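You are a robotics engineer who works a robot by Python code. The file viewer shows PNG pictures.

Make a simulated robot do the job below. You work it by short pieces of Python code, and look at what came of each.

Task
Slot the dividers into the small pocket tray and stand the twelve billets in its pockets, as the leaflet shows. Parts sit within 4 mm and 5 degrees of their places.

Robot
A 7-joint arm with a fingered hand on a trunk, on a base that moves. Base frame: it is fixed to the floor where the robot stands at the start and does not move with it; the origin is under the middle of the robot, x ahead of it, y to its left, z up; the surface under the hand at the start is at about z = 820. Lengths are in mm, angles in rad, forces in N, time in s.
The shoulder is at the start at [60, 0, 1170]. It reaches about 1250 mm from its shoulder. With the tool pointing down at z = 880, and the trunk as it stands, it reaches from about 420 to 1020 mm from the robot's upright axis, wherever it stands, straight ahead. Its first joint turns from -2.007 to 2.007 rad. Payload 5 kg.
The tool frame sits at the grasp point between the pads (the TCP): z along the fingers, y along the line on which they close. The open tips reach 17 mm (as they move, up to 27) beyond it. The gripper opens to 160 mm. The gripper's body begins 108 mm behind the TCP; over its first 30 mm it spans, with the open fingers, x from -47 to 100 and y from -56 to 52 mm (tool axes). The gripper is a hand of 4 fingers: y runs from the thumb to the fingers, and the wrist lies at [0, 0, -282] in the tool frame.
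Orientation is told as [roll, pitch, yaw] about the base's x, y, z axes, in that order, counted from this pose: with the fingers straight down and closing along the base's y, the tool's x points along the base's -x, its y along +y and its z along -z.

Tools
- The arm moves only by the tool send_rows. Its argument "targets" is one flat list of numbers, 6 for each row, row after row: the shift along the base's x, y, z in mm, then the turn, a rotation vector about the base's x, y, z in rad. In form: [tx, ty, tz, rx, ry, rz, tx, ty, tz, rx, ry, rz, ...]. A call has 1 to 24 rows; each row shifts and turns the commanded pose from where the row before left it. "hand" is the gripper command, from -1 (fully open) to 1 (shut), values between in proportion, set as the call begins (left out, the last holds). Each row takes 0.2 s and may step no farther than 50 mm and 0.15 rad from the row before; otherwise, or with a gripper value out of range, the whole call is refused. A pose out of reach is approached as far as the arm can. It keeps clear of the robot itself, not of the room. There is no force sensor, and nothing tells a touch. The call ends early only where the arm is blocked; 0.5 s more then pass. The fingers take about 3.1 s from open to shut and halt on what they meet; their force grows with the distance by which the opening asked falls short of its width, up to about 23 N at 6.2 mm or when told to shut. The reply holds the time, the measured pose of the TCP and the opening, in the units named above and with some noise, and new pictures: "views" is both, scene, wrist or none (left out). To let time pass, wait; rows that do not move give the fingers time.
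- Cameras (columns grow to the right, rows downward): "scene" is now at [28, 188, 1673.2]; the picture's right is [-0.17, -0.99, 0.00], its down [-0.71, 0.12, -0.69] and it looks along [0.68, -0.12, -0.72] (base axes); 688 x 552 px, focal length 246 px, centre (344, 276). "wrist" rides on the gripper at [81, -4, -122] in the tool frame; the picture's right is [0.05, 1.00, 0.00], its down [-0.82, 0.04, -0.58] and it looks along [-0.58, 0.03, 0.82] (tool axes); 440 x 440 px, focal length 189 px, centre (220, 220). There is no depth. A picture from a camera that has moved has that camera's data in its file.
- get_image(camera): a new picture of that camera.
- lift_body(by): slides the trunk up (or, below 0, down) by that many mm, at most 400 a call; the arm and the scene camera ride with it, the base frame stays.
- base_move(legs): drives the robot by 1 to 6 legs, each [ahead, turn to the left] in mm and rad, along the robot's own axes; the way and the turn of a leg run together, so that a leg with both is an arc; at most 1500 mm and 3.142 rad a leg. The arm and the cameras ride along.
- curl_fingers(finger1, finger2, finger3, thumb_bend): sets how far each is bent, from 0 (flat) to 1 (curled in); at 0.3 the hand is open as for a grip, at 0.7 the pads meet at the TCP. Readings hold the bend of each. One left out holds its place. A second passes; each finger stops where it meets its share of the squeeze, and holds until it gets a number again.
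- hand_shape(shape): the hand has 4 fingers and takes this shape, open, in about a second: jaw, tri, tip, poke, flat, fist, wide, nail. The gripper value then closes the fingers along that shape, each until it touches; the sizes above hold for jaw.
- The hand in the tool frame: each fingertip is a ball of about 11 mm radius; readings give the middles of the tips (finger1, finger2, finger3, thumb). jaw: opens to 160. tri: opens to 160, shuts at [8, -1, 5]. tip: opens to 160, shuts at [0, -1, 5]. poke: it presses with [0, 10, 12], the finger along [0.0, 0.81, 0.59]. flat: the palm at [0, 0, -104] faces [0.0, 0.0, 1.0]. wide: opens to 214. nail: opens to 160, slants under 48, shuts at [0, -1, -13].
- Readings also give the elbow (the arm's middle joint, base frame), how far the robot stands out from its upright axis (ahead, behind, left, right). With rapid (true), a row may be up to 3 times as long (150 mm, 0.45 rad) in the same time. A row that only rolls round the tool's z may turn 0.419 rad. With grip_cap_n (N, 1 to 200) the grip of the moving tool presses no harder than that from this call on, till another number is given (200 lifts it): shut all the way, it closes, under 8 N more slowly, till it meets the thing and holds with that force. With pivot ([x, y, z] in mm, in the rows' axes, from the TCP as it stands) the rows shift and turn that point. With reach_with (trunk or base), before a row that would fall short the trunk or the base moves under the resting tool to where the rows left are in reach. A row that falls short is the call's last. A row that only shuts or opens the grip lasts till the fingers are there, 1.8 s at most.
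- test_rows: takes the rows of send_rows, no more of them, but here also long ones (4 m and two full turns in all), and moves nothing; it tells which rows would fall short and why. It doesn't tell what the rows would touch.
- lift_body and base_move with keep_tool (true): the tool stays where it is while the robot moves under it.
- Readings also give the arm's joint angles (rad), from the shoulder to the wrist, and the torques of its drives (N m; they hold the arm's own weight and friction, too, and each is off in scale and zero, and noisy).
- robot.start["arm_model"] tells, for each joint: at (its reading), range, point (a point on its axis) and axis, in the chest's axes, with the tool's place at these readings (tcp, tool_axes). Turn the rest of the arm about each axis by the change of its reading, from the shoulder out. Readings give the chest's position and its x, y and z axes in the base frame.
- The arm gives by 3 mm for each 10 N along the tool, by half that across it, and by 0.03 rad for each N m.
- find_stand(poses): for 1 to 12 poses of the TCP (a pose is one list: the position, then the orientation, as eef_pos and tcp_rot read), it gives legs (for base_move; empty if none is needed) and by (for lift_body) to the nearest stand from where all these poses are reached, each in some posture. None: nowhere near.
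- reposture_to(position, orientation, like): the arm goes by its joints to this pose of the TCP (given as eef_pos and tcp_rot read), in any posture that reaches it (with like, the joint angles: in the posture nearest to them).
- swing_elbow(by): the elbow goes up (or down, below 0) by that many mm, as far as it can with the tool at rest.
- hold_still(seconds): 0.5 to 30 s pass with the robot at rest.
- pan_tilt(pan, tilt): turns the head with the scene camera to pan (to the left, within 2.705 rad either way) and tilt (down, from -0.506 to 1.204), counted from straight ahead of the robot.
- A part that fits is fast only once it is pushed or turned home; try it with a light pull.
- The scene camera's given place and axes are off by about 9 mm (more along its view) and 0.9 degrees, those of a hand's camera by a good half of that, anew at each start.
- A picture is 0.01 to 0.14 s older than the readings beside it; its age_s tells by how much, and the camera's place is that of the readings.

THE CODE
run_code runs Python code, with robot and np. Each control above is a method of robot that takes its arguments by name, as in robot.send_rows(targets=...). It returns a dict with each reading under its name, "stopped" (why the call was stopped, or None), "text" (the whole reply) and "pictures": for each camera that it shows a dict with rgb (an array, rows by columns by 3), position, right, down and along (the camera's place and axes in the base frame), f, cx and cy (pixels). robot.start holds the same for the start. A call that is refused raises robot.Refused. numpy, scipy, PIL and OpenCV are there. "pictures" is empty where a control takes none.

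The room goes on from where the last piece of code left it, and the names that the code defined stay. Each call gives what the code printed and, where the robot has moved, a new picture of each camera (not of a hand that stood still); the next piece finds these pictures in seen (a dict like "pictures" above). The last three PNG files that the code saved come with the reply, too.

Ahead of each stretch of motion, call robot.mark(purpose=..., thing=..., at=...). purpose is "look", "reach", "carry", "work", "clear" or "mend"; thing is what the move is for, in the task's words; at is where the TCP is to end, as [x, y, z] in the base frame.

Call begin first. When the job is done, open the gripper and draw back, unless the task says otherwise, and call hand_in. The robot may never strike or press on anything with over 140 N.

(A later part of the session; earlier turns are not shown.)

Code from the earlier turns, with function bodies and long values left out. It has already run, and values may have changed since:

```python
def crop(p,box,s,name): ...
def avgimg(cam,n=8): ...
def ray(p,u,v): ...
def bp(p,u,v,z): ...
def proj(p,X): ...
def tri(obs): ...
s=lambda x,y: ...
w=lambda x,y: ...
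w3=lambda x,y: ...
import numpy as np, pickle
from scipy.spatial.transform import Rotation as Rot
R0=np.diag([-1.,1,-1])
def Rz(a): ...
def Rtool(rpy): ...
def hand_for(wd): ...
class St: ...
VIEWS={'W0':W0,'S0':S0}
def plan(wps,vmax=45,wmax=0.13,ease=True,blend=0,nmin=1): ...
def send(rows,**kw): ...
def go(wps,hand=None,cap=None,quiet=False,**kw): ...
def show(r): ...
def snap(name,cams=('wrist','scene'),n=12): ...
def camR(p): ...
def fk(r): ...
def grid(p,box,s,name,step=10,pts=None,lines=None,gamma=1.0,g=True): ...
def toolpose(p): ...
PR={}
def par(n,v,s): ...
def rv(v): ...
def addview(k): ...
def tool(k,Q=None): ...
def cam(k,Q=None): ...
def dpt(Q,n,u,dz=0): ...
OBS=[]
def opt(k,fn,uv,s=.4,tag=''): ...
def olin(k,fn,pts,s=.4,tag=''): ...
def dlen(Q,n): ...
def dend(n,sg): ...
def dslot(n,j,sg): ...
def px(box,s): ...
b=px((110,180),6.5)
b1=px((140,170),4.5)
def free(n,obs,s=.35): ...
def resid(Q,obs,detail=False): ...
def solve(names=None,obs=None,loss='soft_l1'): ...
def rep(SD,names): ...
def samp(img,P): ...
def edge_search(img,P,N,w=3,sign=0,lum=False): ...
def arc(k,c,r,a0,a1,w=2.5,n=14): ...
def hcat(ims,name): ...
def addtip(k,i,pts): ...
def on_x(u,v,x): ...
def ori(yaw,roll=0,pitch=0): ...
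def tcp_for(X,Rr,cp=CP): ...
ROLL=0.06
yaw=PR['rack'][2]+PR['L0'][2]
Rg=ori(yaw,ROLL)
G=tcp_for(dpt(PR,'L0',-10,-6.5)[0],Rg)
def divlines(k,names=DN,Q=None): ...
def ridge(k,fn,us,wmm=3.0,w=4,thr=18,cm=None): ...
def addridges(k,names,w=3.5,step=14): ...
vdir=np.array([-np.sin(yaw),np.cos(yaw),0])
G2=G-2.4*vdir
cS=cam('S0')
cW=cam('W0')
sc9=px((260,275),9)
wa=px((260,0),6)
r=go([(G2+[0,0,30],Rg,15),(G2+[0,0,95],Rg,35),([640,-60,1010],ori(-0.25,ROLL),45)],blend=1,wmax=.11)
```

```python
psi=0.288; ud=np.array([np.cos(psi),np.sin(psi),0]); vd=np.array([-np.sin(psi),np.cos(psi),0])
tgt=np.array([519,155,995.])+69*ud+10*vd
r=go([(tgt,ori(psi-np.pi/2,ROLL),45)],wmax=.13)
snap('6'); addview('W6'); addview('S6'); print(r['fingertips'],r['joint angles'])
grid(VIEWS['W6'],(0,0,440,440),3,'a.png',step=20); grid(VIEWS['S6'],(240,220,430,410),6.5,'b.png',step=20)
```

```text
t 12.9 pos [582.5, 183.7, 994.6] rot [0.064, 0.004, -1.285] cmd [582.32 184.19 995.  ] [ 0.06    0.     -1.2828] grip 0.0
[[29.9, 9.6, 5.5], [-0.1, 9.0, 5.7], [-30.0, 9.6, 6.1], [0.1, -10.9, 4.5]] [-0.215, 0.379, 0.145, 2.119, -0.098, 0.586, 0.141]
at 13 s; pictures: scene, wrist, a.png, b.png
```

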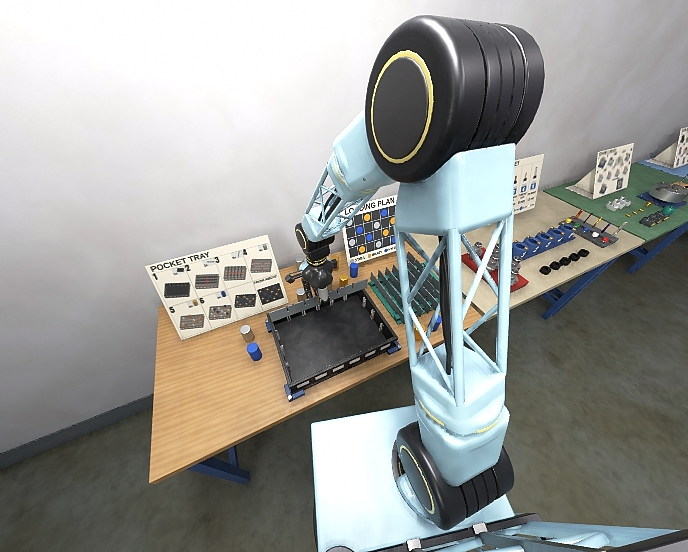

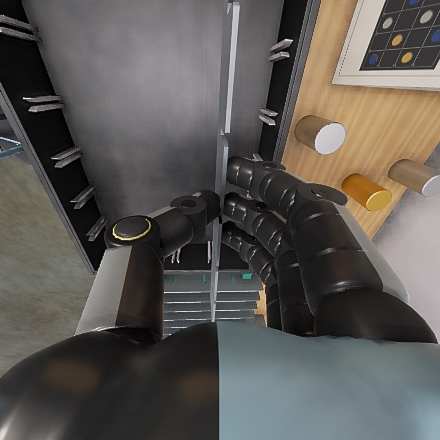

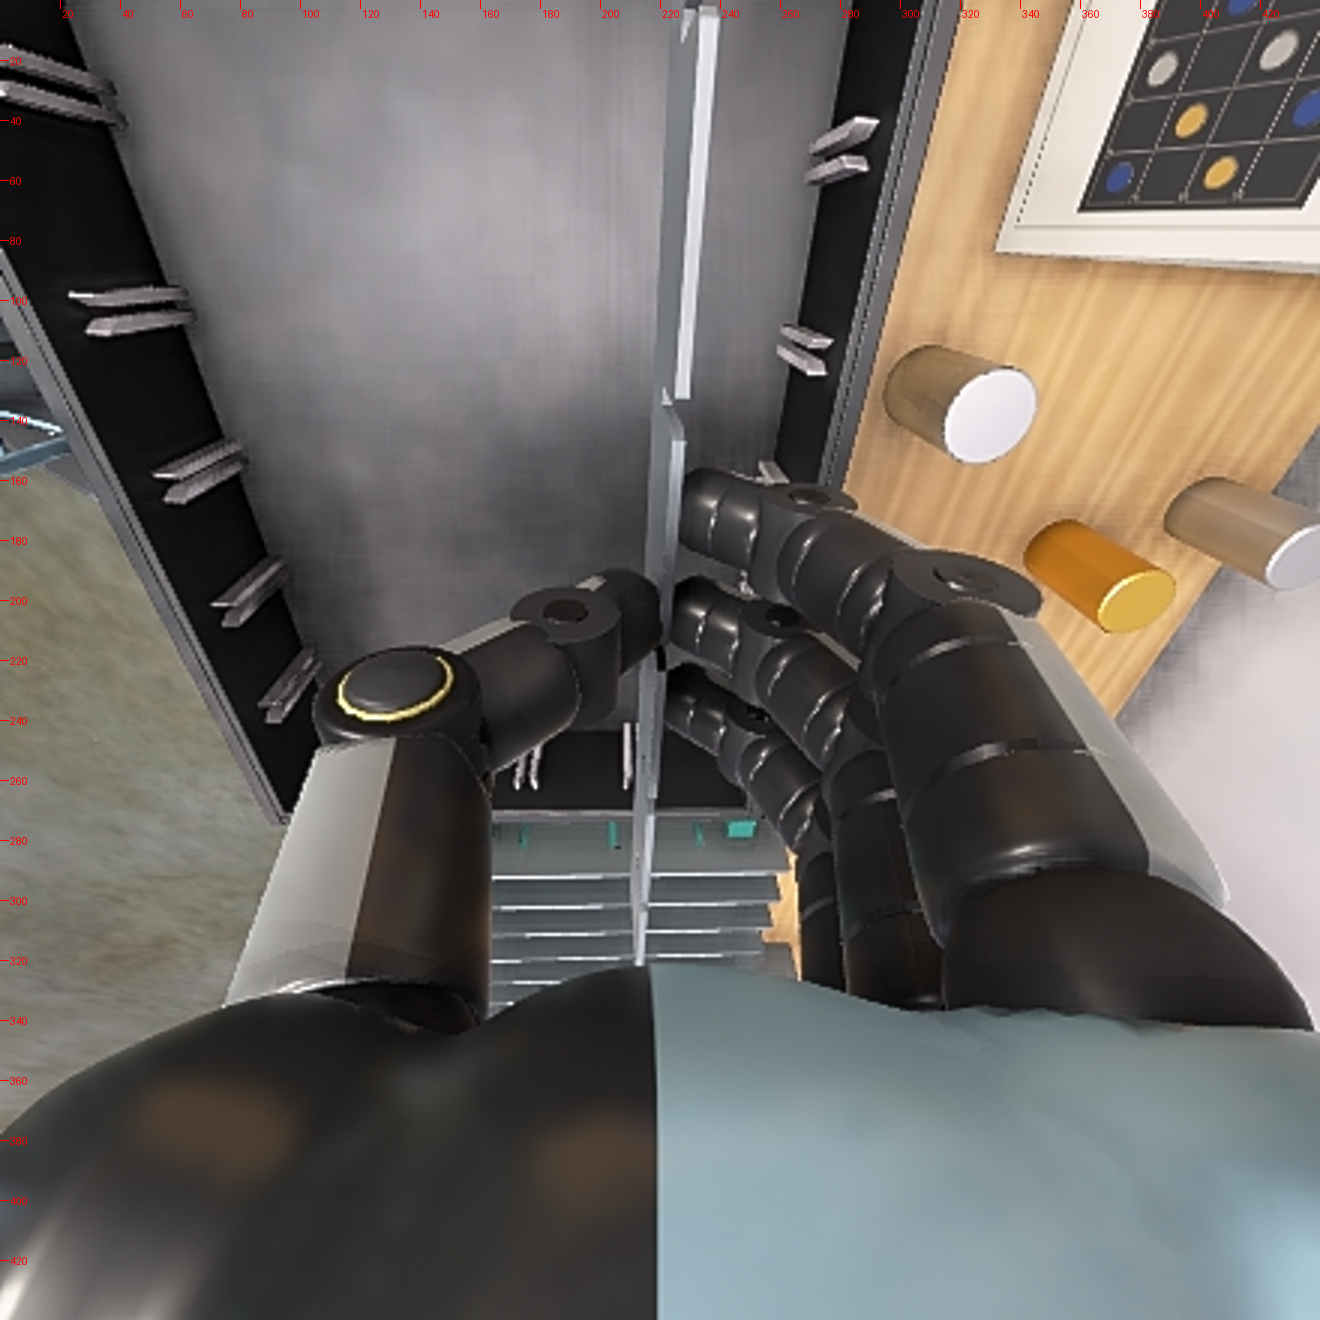

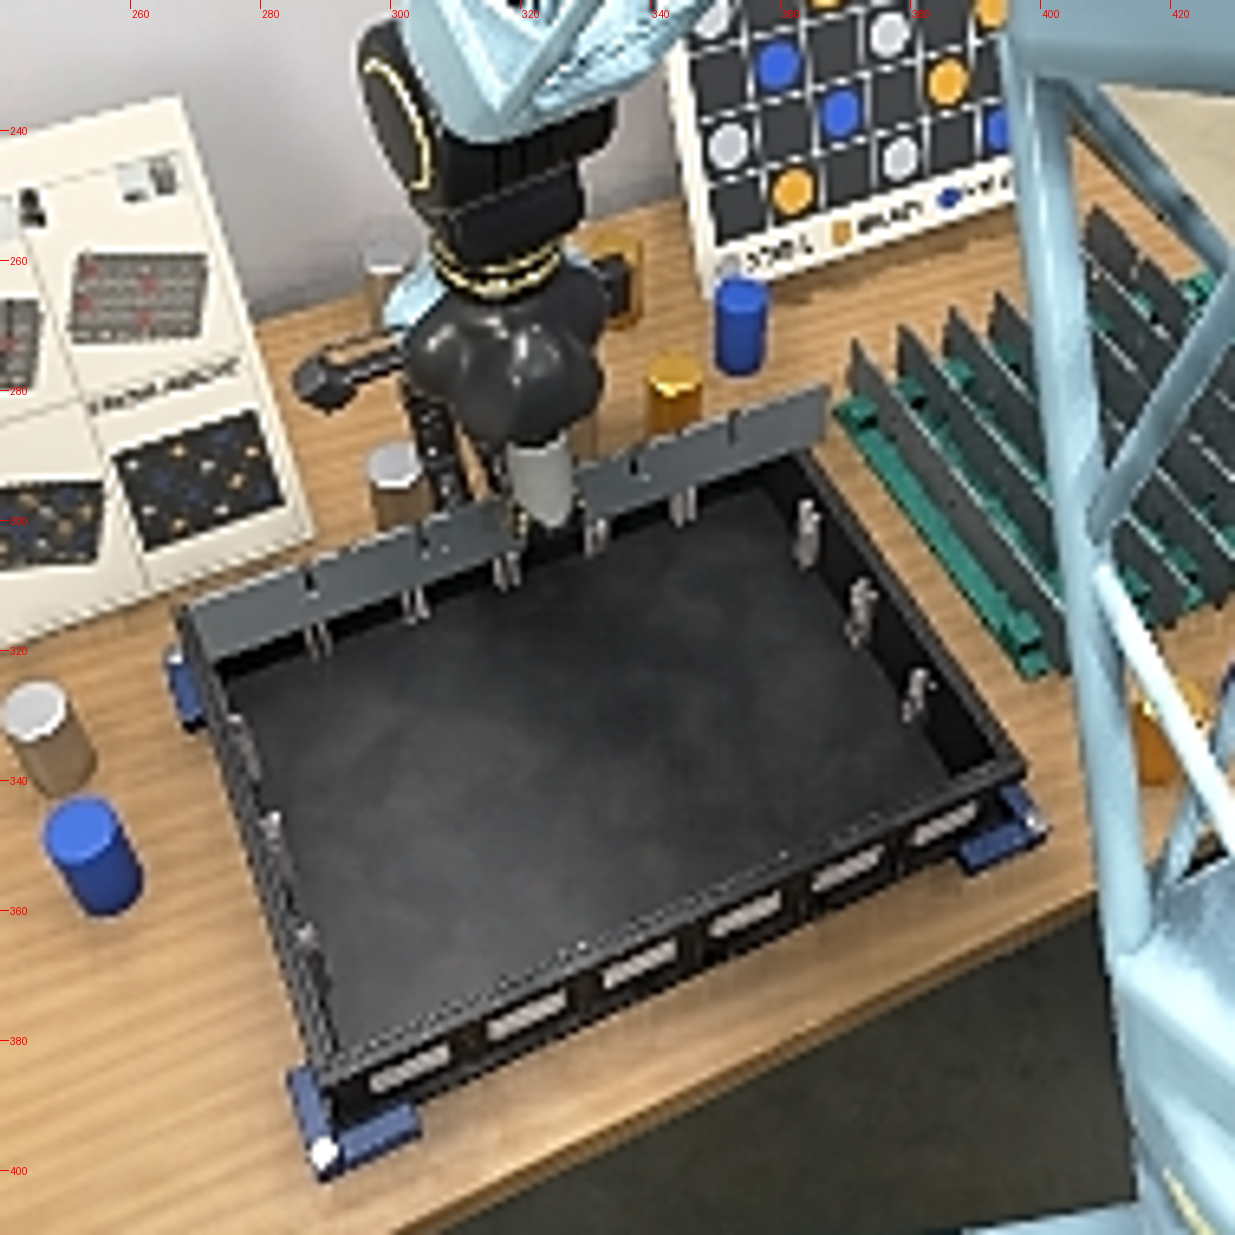

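```python
grid(VIEWS['W6'],(0,0,130,280),5,'a.png',gamma=.7); grid(VIEWS['W6'],(200,0,340,180),7,'b.png',gamma=.7); grid(VIEWS['W5'],(220,70,440,200),6,'c.png',gamma=.7)
```

```text
at 13 s; pictures: a.png, b.png, c.png
```

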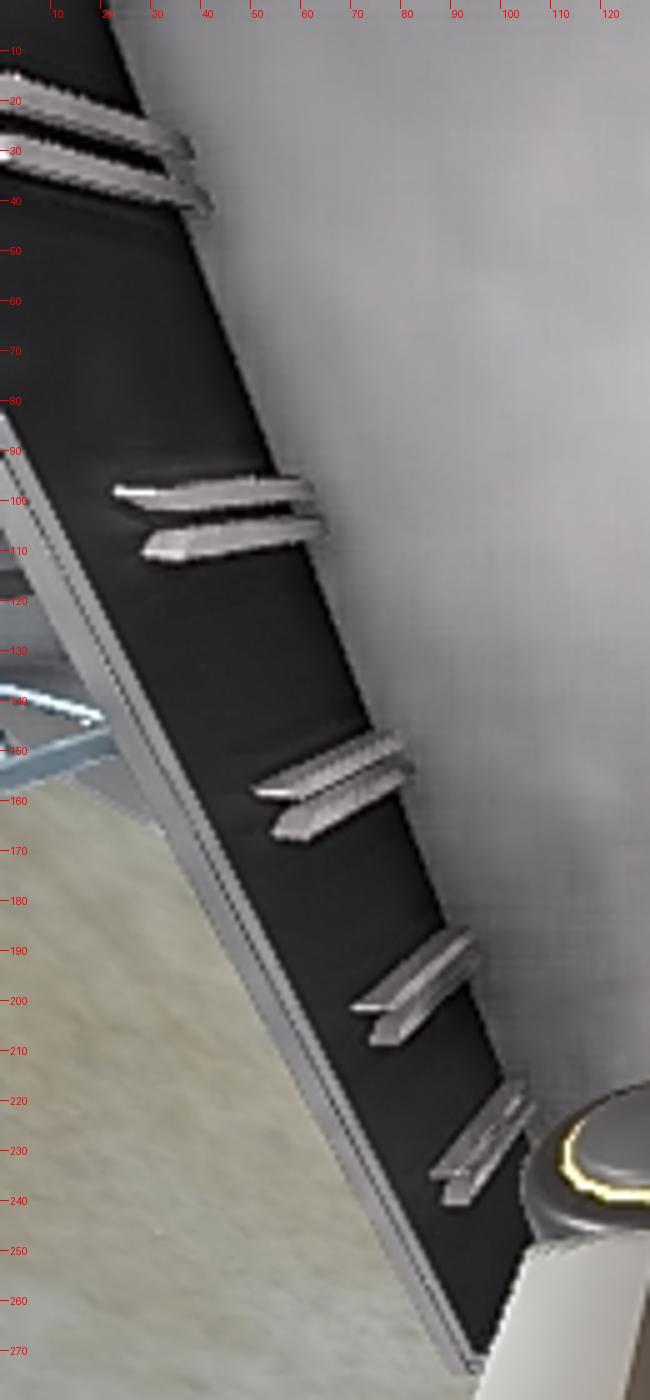

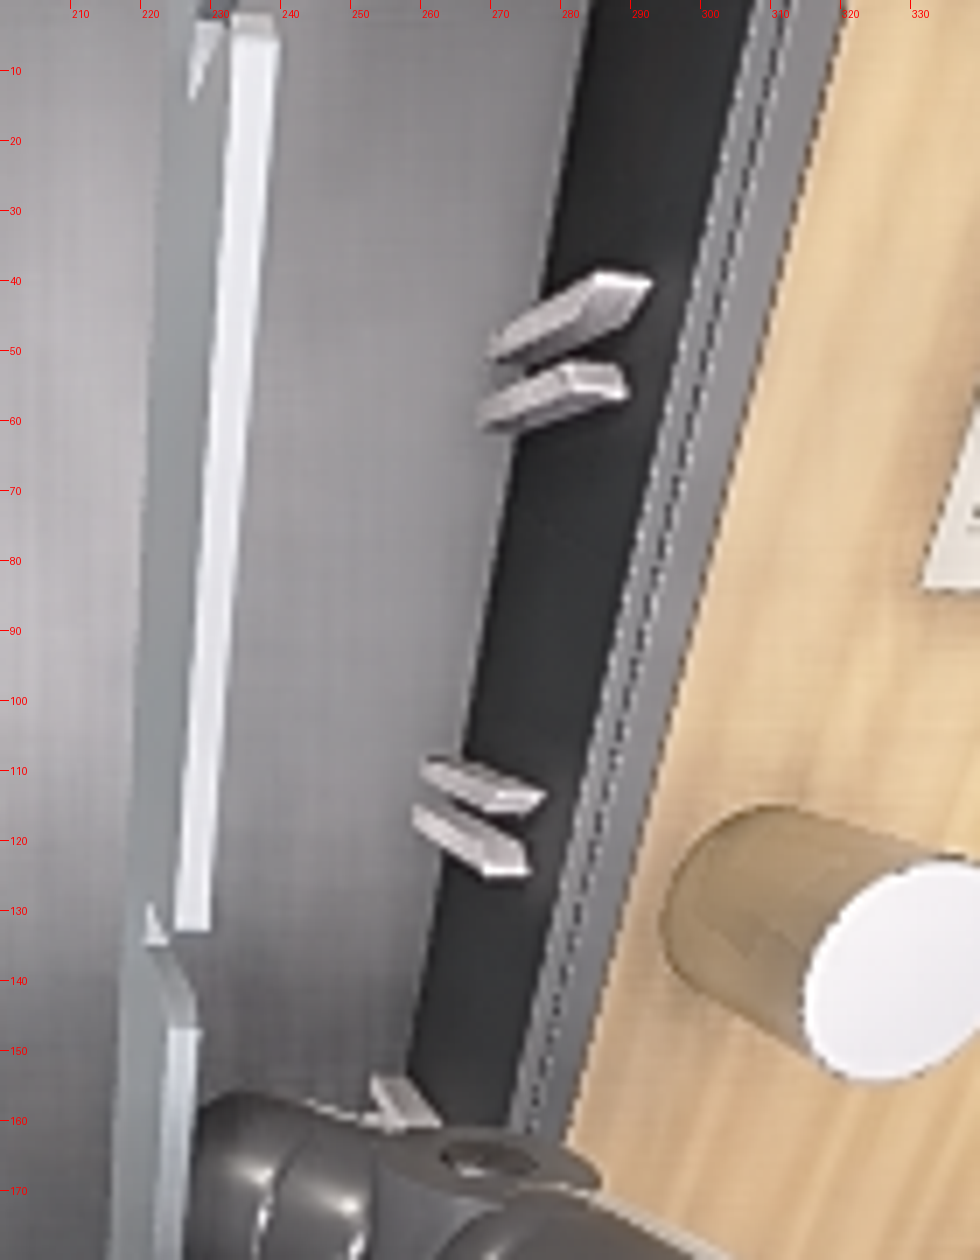

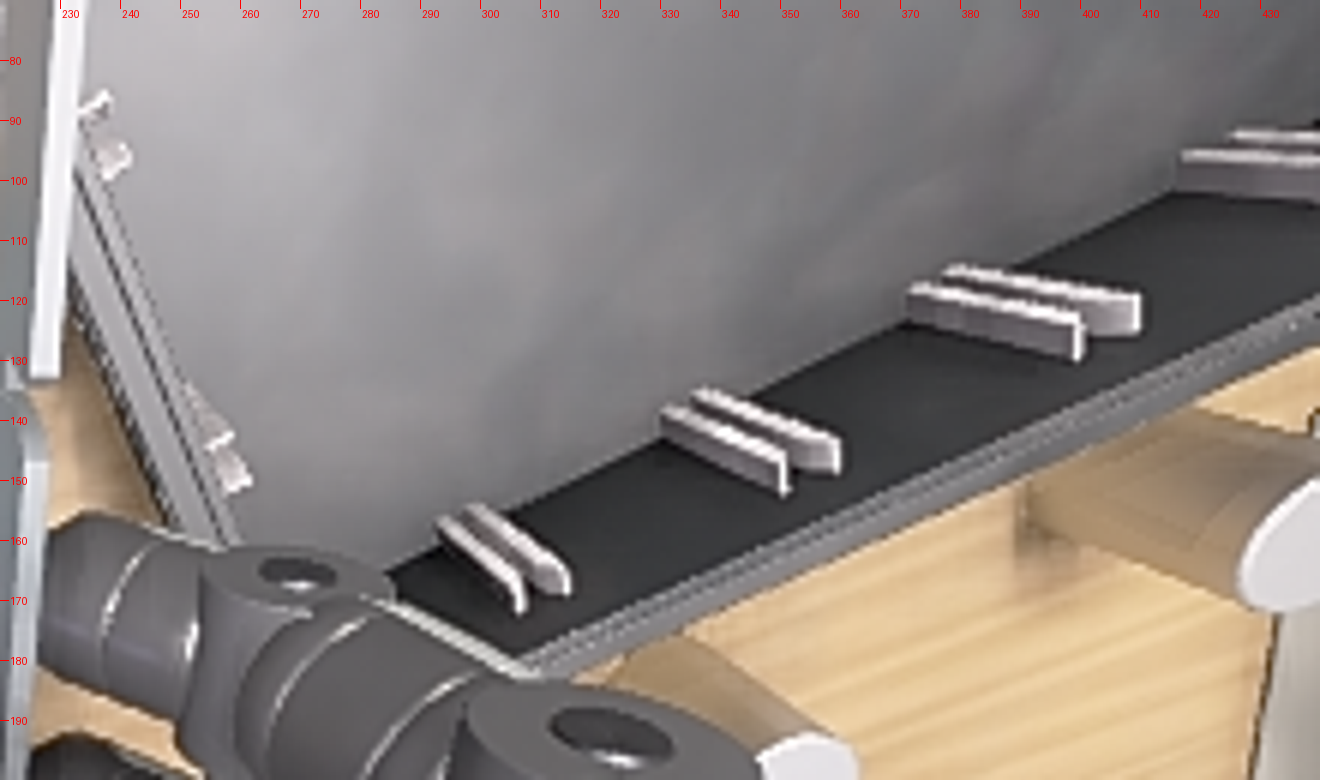

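```python
grid(VIEWS['W6'],(150,225,275,330),10,'a.png',gamma=.8); grid(VIEWS['W6'],(245,25,305,135),11,'b.png',gamma=.8); 
hcat([grid(VIEWS[k],(205,0,255,160),8,None) for k in('W4','W5','W6')],'c.png')
```

```text
at 13 s; pictures: a.png, b.png, c.png
```

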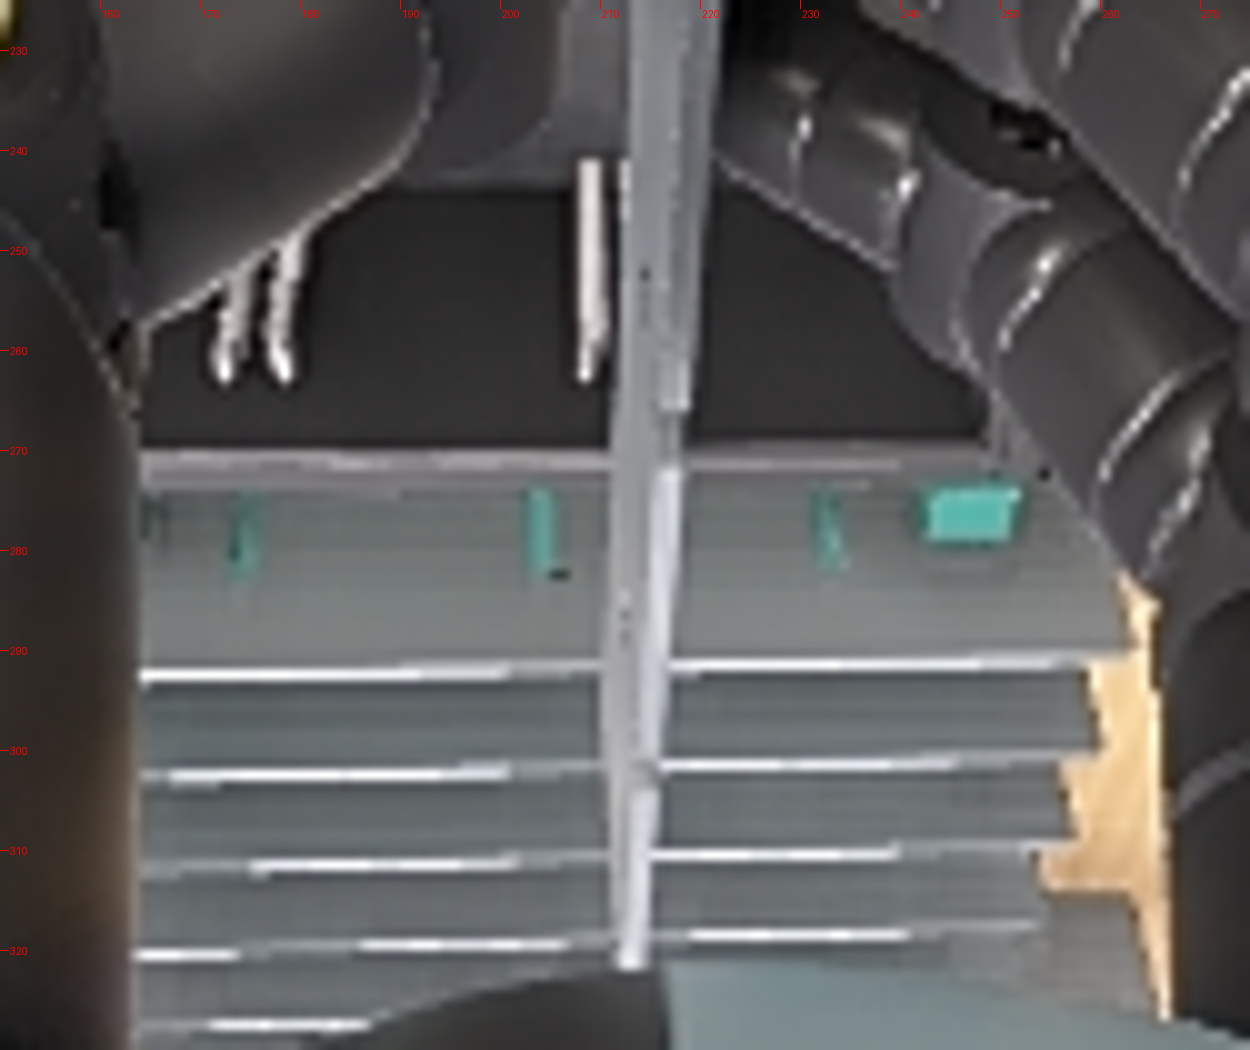

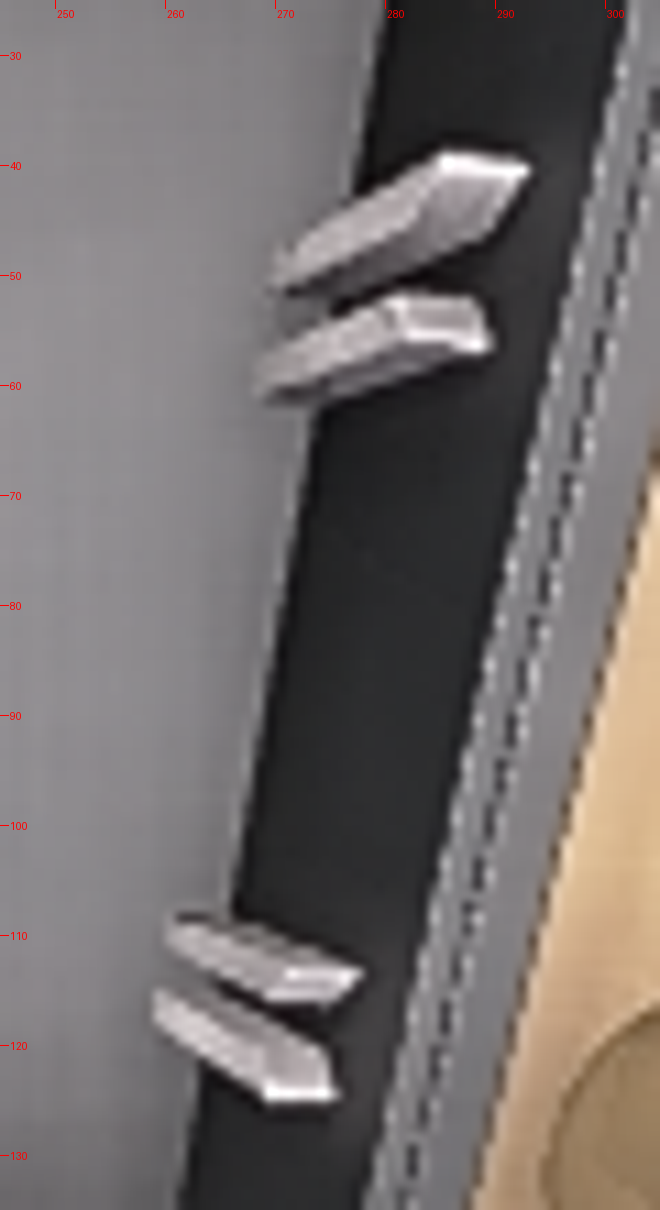

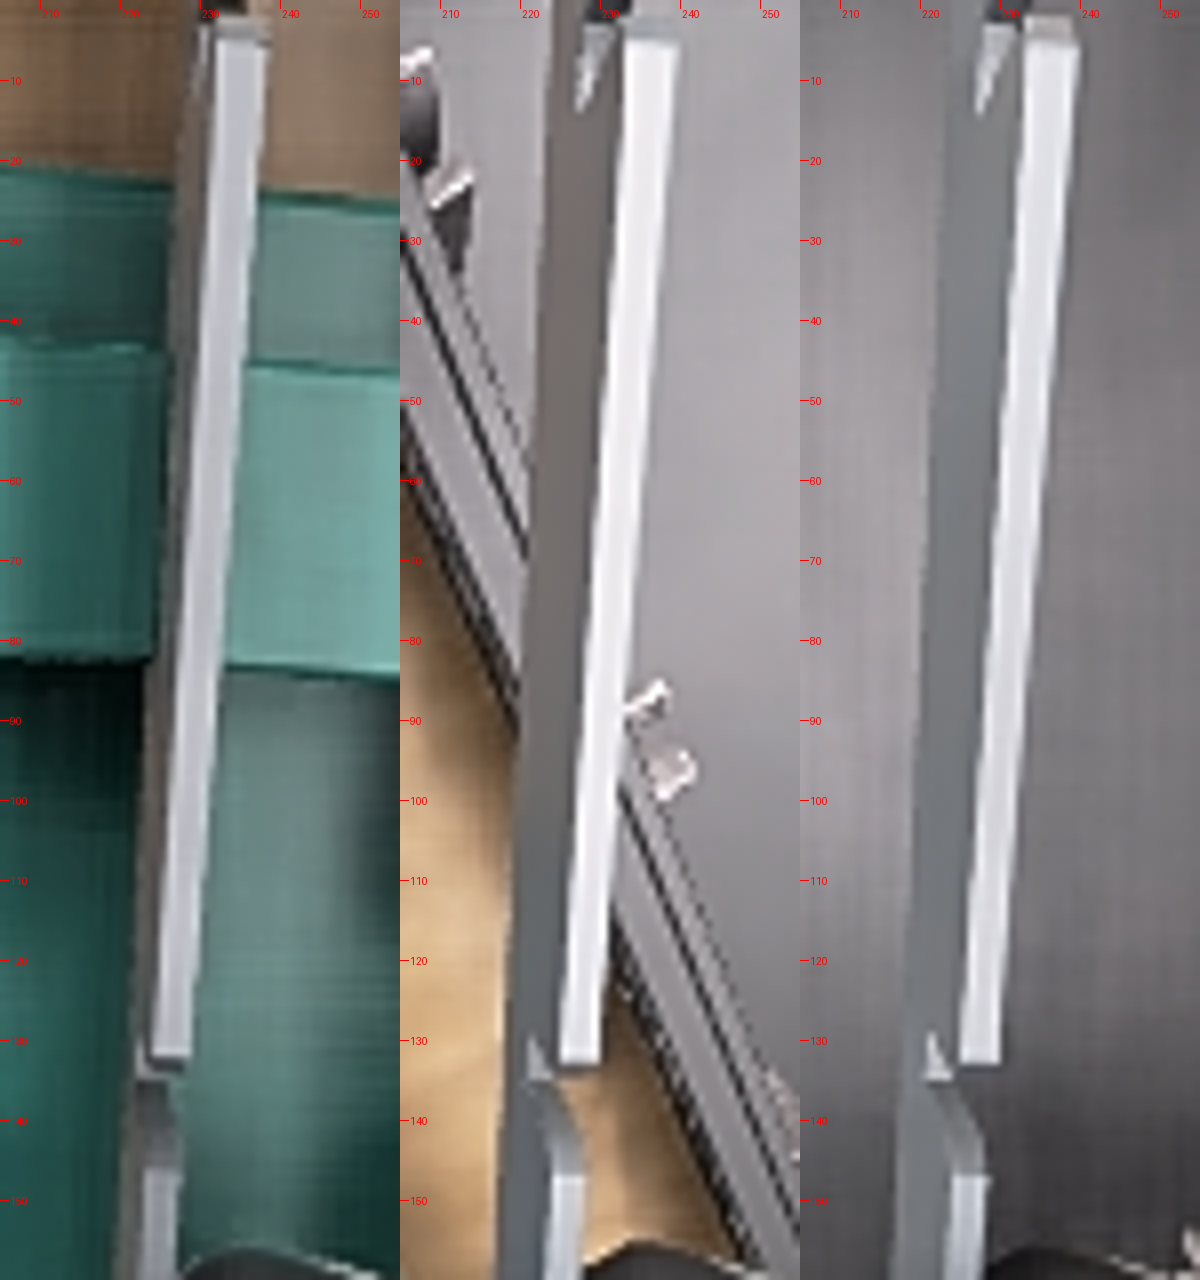

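```python
par('tray',[519,155,.288],[20,20,.05]); par('H',[137,186],[10,10]); par('zf',[825],[6]); par('zr',[886],[8]); par('wr',[10],[4]); par('zg',[872],[8]); par('sg',[5],[2]); par('gp',[6],[3]); par('PS',[69],[4])
def tp(Q,u,v,z):
    c=Q['tray']; ca,sa=np.cos(c[2]),np.sin(c[2]); u,v,z=np.broadcast_arrays(u,v,z)
    return np.stack([c[0]+ca*u-sa*v,c[1]+sa*u+ca*v,z+0.],-1)
def gl(side,j,sg,fr): # guide on a long wall
    return lambda Q:tp(Q,side*(Q['H'][0]-fr*Q['gp'][0]),j*Q['PL'][0]+sg*Q['sg'][0],Q['zg'][0])
def gs(side,i,sg,fr):
    return lambda Q:tp(Q,i*Q['PS'][0]+sg*Q['sg'][0],side*(Q['H'][1]-fr*Q['gp'][0]),Q['zg'][0])
q6=px((245,25),11);n6=px((0,0),5);q5=px((220,70),6);r6=px((150,225),10);c5=px((205,0),8)
for j,sg,wl,fe in[(2,1,(528,168),(442,158)),(2,-1,(490,347),(400,333)),(1,1,(362,972),(284,972)),(1,-1,(338,1096),(265,1094))]:
    opt('W6',gl(1,j,sg,0),q6(*wl),.5,'g');opt('W6',gl(1,j,sg,1),q6(*fe),.5,'g')
for j,sg,wl,fe in[(1,1,(114,490),(156,493)),(1,-1,(142,553),(185,557)),(0,1,(253,790),(292,795)),(0,-1,(273,833),(306,838)),(-1,1,(352,1007),(385,1009)),(-1,-1,(371,1042),(396,1044)),(-2,1,(431,1176),(462,1178)),(-2,-1,(445,1202),(468,1203))]:
    opt('W6',gl(-1,j,sg,0),n6(*wl),.6,'g');opt('W6',gl(-1,j,sg,1),n6(*fe),.7,'g')
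for j,sg,wl,fe in[(-2,-1,(521,612),(521,585)),(-2,1,(567,594),(567,568)),(-1,-1,(786,494),(785,459)),(-1,1,(838,472),(837,440)),(0,-1,(1079,358),(1079,322)),(0,1,(1137,333),(1137,295))]:
    opt('W5',gl(1,j,sg,0),q5(*wl),.5,'g');opt('W5',gl(1,j,sg,1),q5(*fe),.5,'g')
for i,sg,fe in[(0,-1,q5(107,95)),(0,1,q5(128,158)),(1,-1,q5(232,435)),(1,1,q5(250,481)),(-1,1,c5(70,176)),(-1,-1,c5(28,52))]: opt('W5',gs(-1,i,sg,1),fe,.5,'gs')
for i,sg,q in[(0,-1,(225,382)),(0,1,(287,382)),(1,-1,(586,381))]: opt('W6',gs(-1,i,sg,0),r6(*q),.4,'gs')
for (i,sg),q in zip([(-1,-1),(-1,1),(0,-1),(0,1),(1,-1),(1,1)],[(280,297),(276,359),(269,663),(268,711),(261,941),(260,976)]):
    olin('W0',(lambda i,sg:lambda Q:np.array([gs(-1,i,sg,0)(Q),gs(-1,i,sg,1)(Q)]))(i,sg),[wa(*q)],.4,'gs0')
def rimc(su,sv): return lambda Q:tp(Q,su*(Q['H'][0]+Q['wr'][0]),sv*(Q['H'][1]+Q['wr'][0]),Q['zr'][0])
for (su,sv),q in zip([(1,1),(1,-1),(-1,-1),(-1,1)],[(57,355),(890,60),(1240,565),(270,1010)]): opt('S0',rimc(su,sv),sc9(*q),.8,'rim')
opt('W0',rimc(1,-1),b(1207,173),.7,'rim');opt('W1',rimc(1,-1),b1(1066,209),.7,'rim');opt('W6',rimc(-1,-1),n6(469,1374),.7,'rim')
a5=px((0,0),3)
for n,q in dict(S0=(361,195),S1=(276,257),S2=(202,315),S3=(132,369),S4=(65,417)).items(): opt('W5',dend(n,-1),a5(*q),.7,n)
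for n,q in dict(legN=(579,863),c53=(526,945),c13=(756,866)).items(): opt('W5',(lambda n:lambda Q:Q[n])(n),a5(*q),.4,n)
opt('W5',lambda Q:Q['rackNL'],a5(458,206),.5)
SD=solve(); TN=['tray','H','zf','zr','wr','zg','sg','gp','PS','PL']; rep(SD,['he','sc']+TN+['vW5','vW6'])
def tline(kind,side,sgn):
    def fn(Q,t=np.array([-100.,100.])):
        o={'floor':0,'rin':0,'rout':Q['wr'][0]}[kind]; z=Q['zf'][0] if kind=='floor' else Q['zr'][0]
        return tp(Q,sgn*(Q['H'][0]+o),t,z) if side=='u' else tp(Q,t,sgn*(Q['H'][1]+o),z)
    return fn
def traylines(k,cm=None):
    cm=cm or cam(k); L=[]
    for kind in('floor','rin','rout'):
        for side in'uv':
            for sgn in(-1,1):
                h=PR['H'][1 if side=='u' else 0]+(PR['wr'][0] if kind=='rout' else 0); X=tline(kind,side,sgn)(PR,np.linspace(-h,h,30)); X=X[(X-cm['position'])@cm['along']>30]
                if len(X)>1: L.append(proj(cm,X))
    for s_ in(-1,1):
        for sg in(-1,1):
            for X in [np.array([gl(s_,j,sg,f)(PR) for f in(0,1)]) for j in range(-2,3)]+[np.array([gs(s_,j,sg,f)(PR) for f in(0,1)]) for j in range(-1,2)]:
                if ((X-cm['position'])@cm['along']).min()>30: L.append(proj(cm,X))
    return L
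grid(VIEWS['W6'],(0,0,340,300),4,'a.png',lines=traylines('W6'),gamma=.7);grid(VIEWS['W5'],(160,0,440,200),4.5,'b.png',lines=traylines('W5'),gamma=.7);grid(VIEWS['S0'],(260,275,410,405),9,'c.png',lines=traylines('S0'),gamma=.7)
```

```text
cost 308.77287478063545 n 935
he [-1.2163 -2.2785 -6.9257  0.0024 -0.0044 -0.0064] +- [0.3703 0.3307 0.6179 0.0009 0.001  0.0014]
sc [-0.4032  0.2855  2.6081 -0.008   0.0086  0.0144] +- [4.0208 5.2997 5.555  0.0055 0.0054 0.0034]
tray [519.9598 154.8972   0.2867] +- [0.5639 0.5217 0.0017]
H [138.1495 188.7705] +- [0.3978 0.4659]
zf [825.] +- [6.]
zr [890.2424] +- [1.1485]
wr [10.5999] +- [0.6197]
zg [875.6419] +- [0.8008]
sg [5.6905] +- [0.0834]
gp [8.1822] +- [0.2357]
PS [68.8698] +- [0.2467]
PL [62.5847] +- [0.1115]
vW5 [ 0.0237  0.0418  0.2428 -0.0004 -0.0002  0.0007] +- [0.3062 0.3466 0.3321 0.001  0.0011 0.0009]
vW6 [-0.1387 -0.1552  0.099  -0.0009  0.     -0.0004] +- [0.4271 0.4547 0.4254 0.0011 0.0011 0.001 ]
at 13 s; pictures: a.png, b.png, c.png
```

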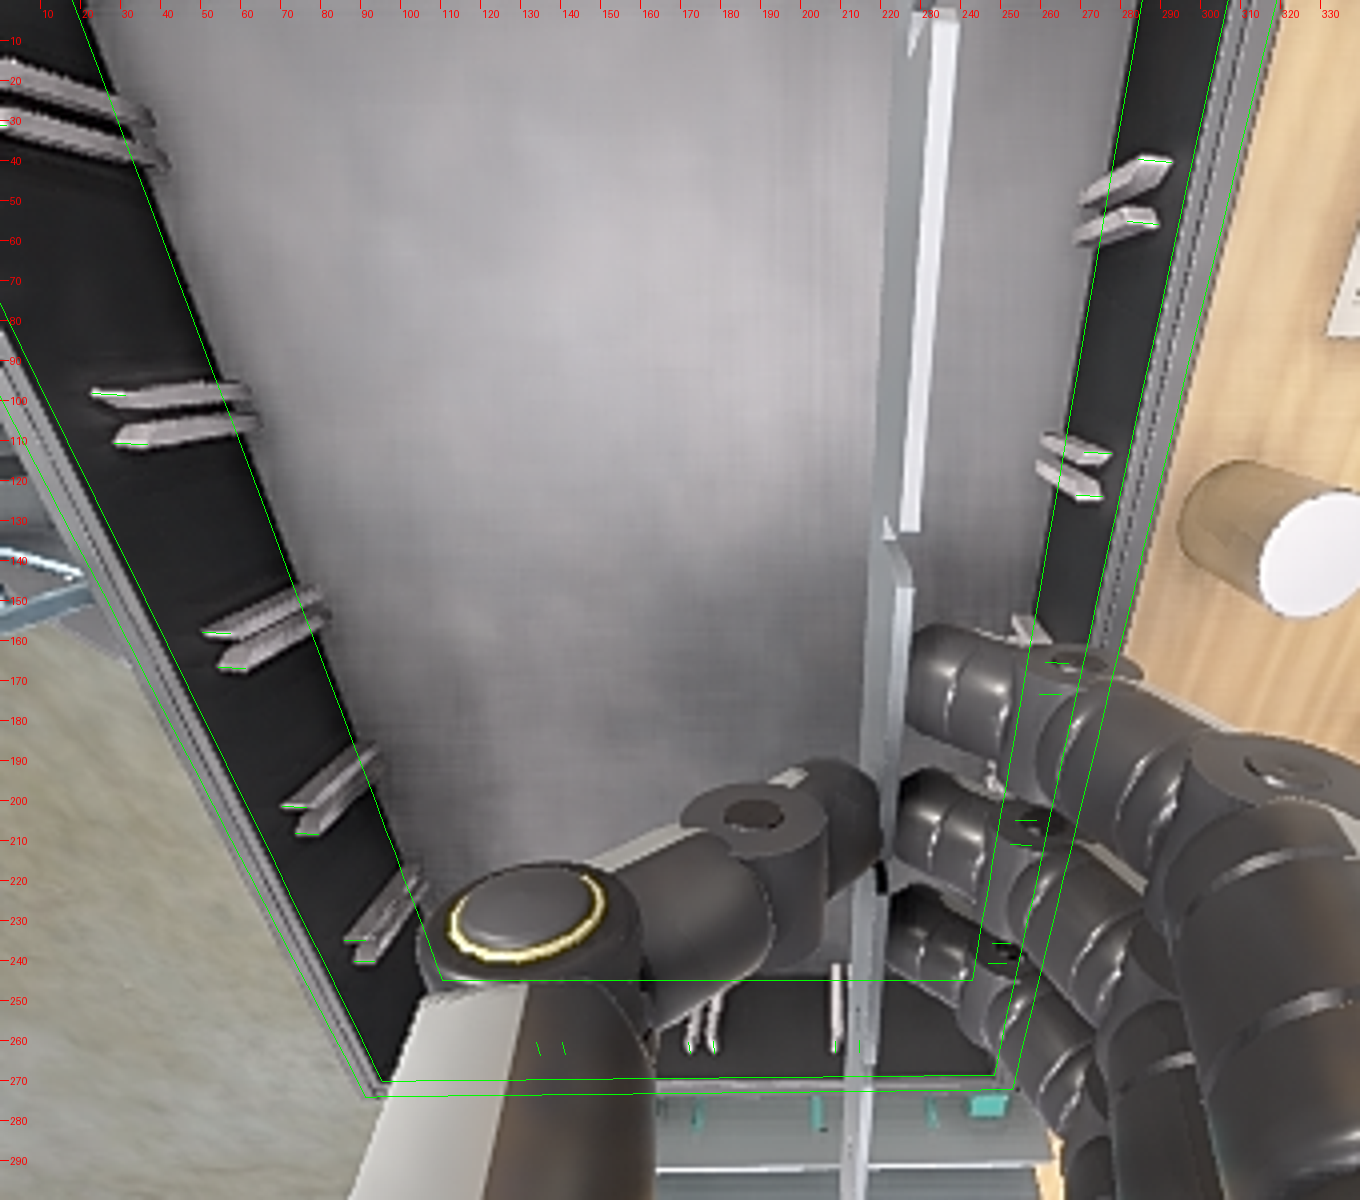

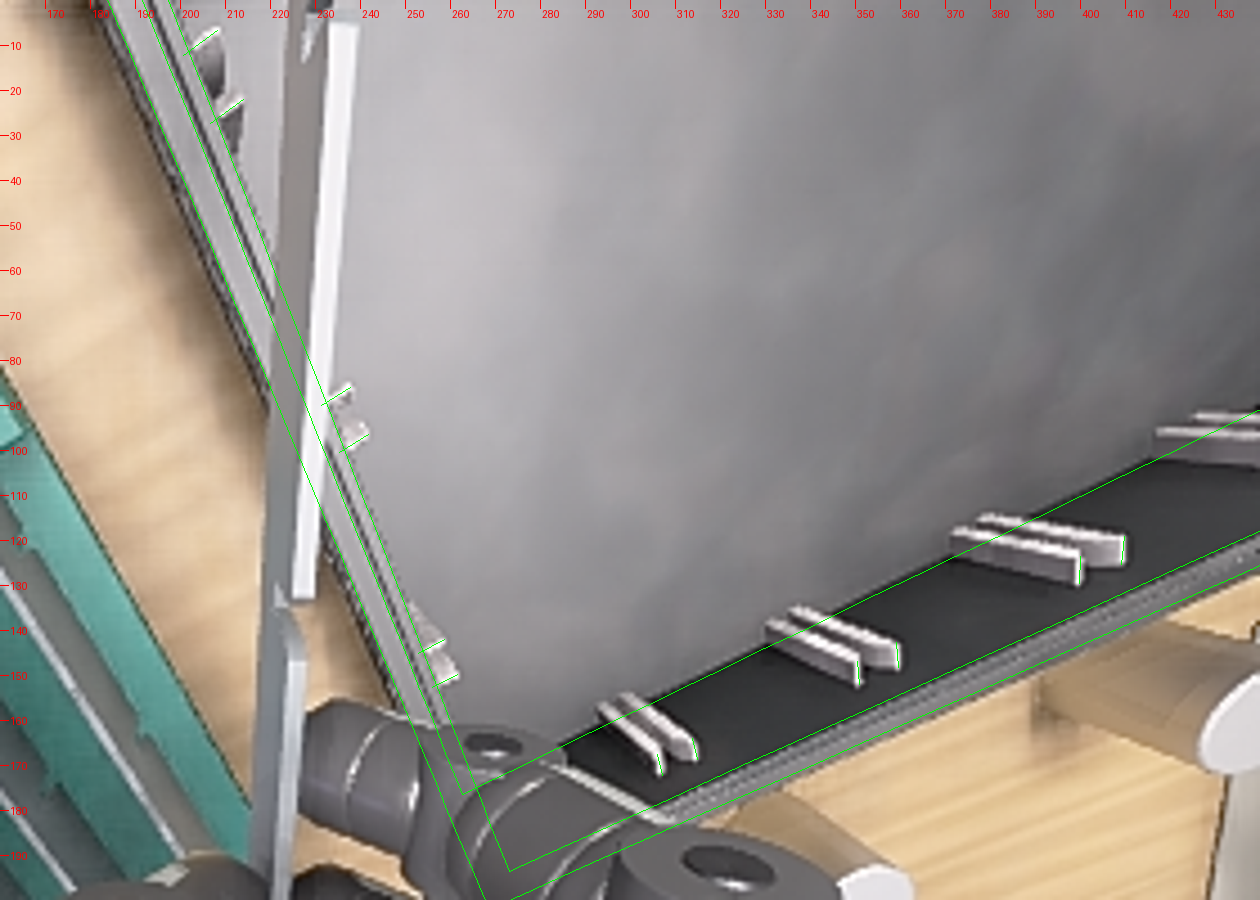

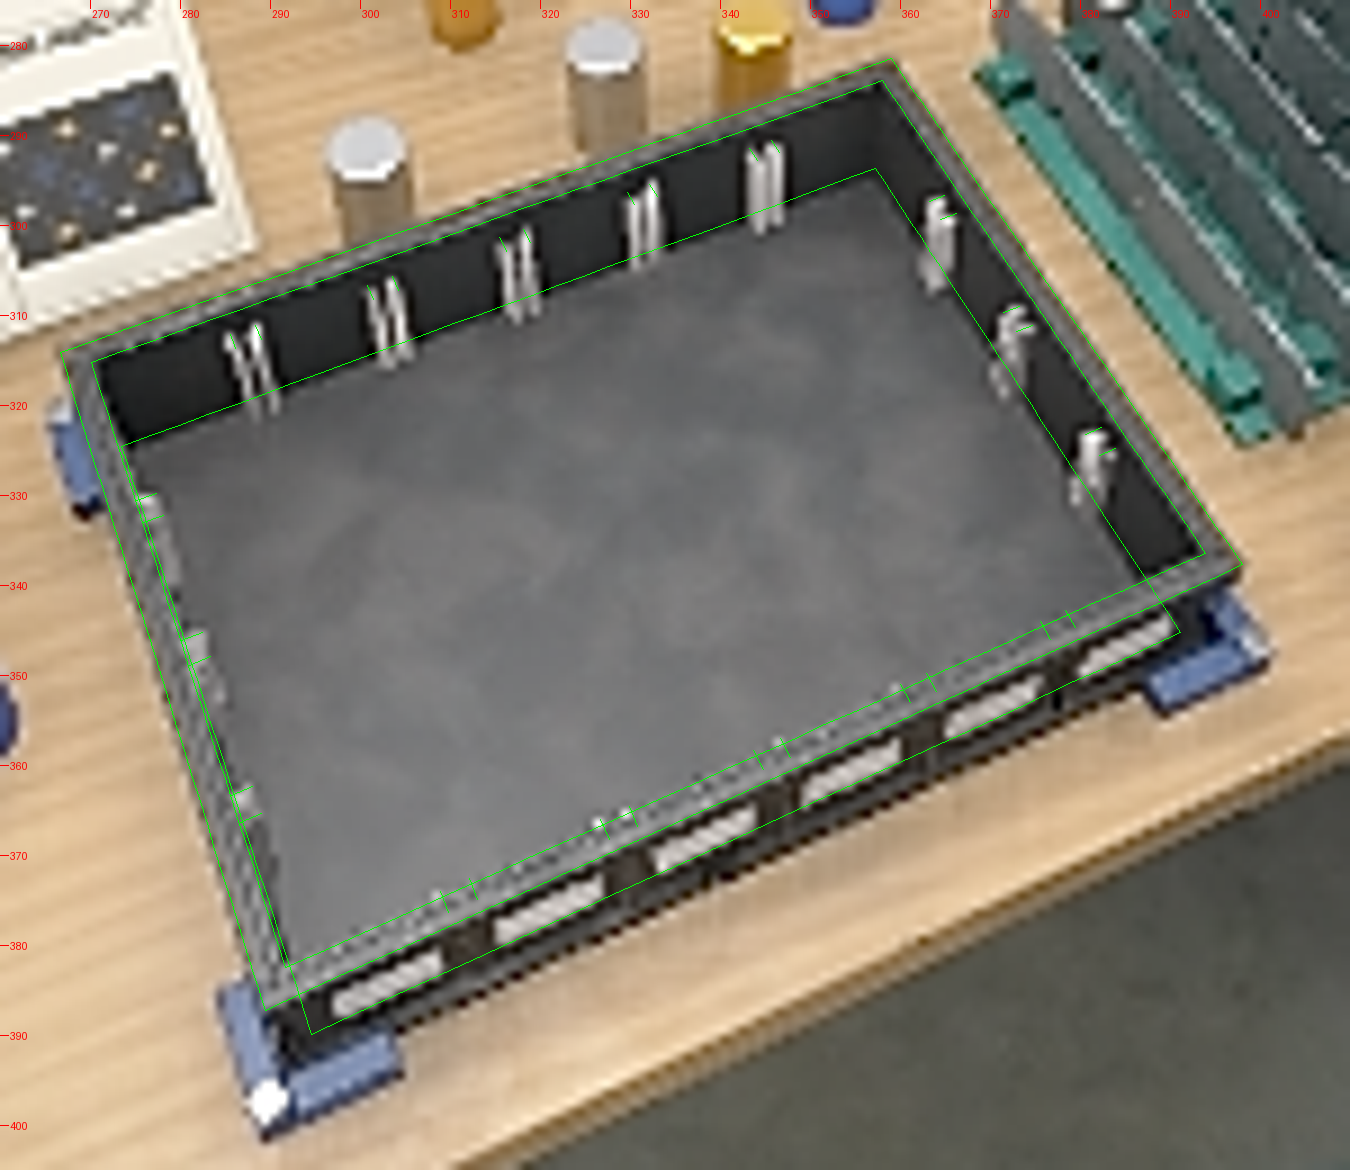

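```python
def edgepts(k,fn,ts,w=2.5,thr=8,sign=0,cm=None):
    cm=cm or cam(k); ts=np.array(ts,float); X=fn(ts); P=proj(cm,X); D=proj(cm,fn(ts+1))-P; D/=np.linalg.norm(D,axis=1)[:,None]; N=np.stack([-D[:,1],D[:,0]],1)
    Hh,Ww=VIEWS[k]['rgb'].shape[:2]; ok=(P[:,0]>4)&(P[:,0]<Ww-4)&(P[:,1]>4)&(P[:,1]<Hh-4)&((X-cm['position'])@cm['along']>20)
    if ok.sum()==0: return np.zeros((0,2))
    q,sn=edge_search(VIEWS[k]['rgb'],P[ok],N[ok],w,sign); return q[sn>thr]
PR['zf'][0]=820.5
EP={}
def addedge(k,fn,ts,s=.4,w=2.5,tag='e',thr=8):
    pts=edgepts(k,lambda t:fn(PR,t),ts,w,thr); EP.setdefault(k,[]).append(pts)
    if len(pts): olin(k,(lambda ts:lambda Q:fn(Q,np.array([min(ts),max(ts)+1.])))(list(ts)),pts,s,tag)
mids=lambda js,p_:[j*p_+d for j in js for d in(20,31,42)]
addedge('W6',tline('floor','u',-1),mids([-2,-1,0,1],62.6)+[145],tag='fl');addedge('W6',tline('floor','u',1),mids([0,1,2],62.6),tag='fl')
addedge('W6',tline('floor','v',-1),[35,42,50],tag='fl');addedge('W5',tline('floor','u',1),[j*62.6+d for j in(-3,-2,-1,0) for d in(42,48)],tag='fl')
addedge('S0',tline('floor','u',1),mids([-3,-2,-1,0,1,2],62.6),tag='fl',w=1.5);addedge('S0',tline('floor','v',-1),[-110,-100,-35,-25,35,45,100,115],tag='fl',w=1.5)
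for sd,sg,ts in[('u',1,np.r_[-190:-120:12,-40:10:12,70:190:15]),('v',-1,np.r_[-130:140:15])]: addedge('S0',tline('rout',sd,sg),ts,tag='ro',w=1.5,s=.6)
par('DH',[50],[6]);par('th',[3],[.01])
def dedge(n,side,top):
    def fn(Q,t):
        c=Q['rack']; return dpt(Q,n,t,0 if top else -Q['DH'][0])+side*1.5*np.array([-np.sin(c[2]),np.cos(c[2]),0])
    return fn
addedge('W0',dedge('L2',1,0),np.r_[-175:-135:8],w=3,tag='db');addedge('W1',dedge('L0',1,0),np.r_[-170:-130:8],w=3,tag='db');addedge('W3',dedge('L2',-1,0),np.r_[-140:-122:4],w=3,tag='db');addedge('W2',dedge('L2',-1,0),np.r_[-150:-122:6],w=3,tag='db')
addedge('W3',dedge('L2',-1,0),np.r_[-85:-45:8],w=3,tag='db');addedge('W3',dedge('S4',-1,0),np.r_[-60:-25:8],w=3,tag='db');addedge('W0',dedge('S4',1,0),np.r_[-129:-120:3],w=3,tag='db')
SD=solve(); rep(SD,['he','sc']+TN+['DH','zt','LL','LS'])
for o,e in zip(OBS,resid(PR,OBS,True)):
    if o[5] in('fl','db','ro'): print(o[0],o[5],e)
for k in('W1','W2','W3','W5','W6'):
    t,R=tool(k); c_=VIEWS[k]['cmd']; print(k,t-c_[0],Rot.from_matrix(R@R0@c_[1].as_matrix().T).as_rotvec()*1000)
```

```text
cost 343.8239950595595 n 1056
he [-1.1506 -2.3366 -6.9299  0.0019 -0.0048 -0.0063] +- [0.3665 0.3282 0.6152 0.0009 0.001  0.0014]
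sc [-0.7206  0.0648 -1.507  -0.0087  0.0055  0.0145] +- [3.4627 4.7328 4.8689 0.0044 0.0046 0.0029]
tray [520.004  154.8408   0.2869] +- [0.5584 0.515  0.0016]
H [138.1487 188.5828] +- [0.3595 0.4555]
zf [820.767] +- [0.8939]
zr [891.5536] +- [1.0389]
wr [10.9238] +- [0.5656]
zg [875.573] +- [0.7747]
sg [5.6902] +- [0.0834]
gp [8.1314] +- [0.2279]
PS [68.9003] +- [0.2427]
PL [62.5685] +- [0.1098]
DH [49.6565] +- [0.2412]
zt [874.428] +- [0.6454]
LL [368.6389] +- [0.7247]
LS [269.8531] +- [0.7466]
W6 fl [ 0.    0.1  -0.23  0.13 -0.11 -0.03 -0.3  -0.13  0.06 -0.16 -0.01 -0.12  0.05]
W6 fl [-0.48  0.02 -0.18  0.11 -0.28 -0.13  0.14  0.08 -0.1 ]
W6 fl [ 0.02 -0.15 -0.32]
W5 fl [ 0.3   0.14  0.06 -0.    0.04  0.    0.14  0.18]
S0 fl [-0.15 -0.1  -0.23 -0.17 -0.31  0.03 -0.17 -0.04  0.08 -0.09 -0.24 -0.05 -0.1  -0.12 -0.08 -0.18  0.09  0.09]
S0 fl [ 1.4  -0.49 -0.14 -0.02 -0.32 -0.35 -0.34]
S0 ro [ 0.21  0.06  0.26  0.07 -0.08  0.3   0.33  0.36  0.39  0.44  0.1   0.39  0.11]
S0 ro [-0.18 -0.02  0.1   0.12 -0.09 -0.07  0.08 -0.03 -0.01 -0.06  0.02  0.1   0.01  0.2   0.18  0.08  0.16  0.19]
W0 db [0.26 0.23 0.14 0.07 0.12]
W1 db [ 0.23  0.22  0.15  0.12 -0.08]
W3 db [-0.03 -0.    0.09  0.1 ]
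W2 db [-0.26 -0.07  0.1  -0.01 -0.14]
W3 db [-0.14  0.04  0.05  0.19  0.04]
W3 db [ 0.29  0.31  0.05 -0.17  0.14]
W0 db [ 0.14  0.07 -0.3 ]
W1 [-0.06  0.38 -0.34] [ 0.75 -2.19 -0.87]
W2 [-0.28  0.54  0.14] [0.94 3.52 3.14]
W3 [-0.16  0.64 -0.09] [-1.53 -1.08 -2.11]
W5 [-1.05 -1.23 -0.08] [-2.67  3.17  3.1 ]
W6 [-0.86 -0.43  0.31] [ 4.05 -1.77 -2.55]
at 13 s; pictures: none, as the robot has not moved
```

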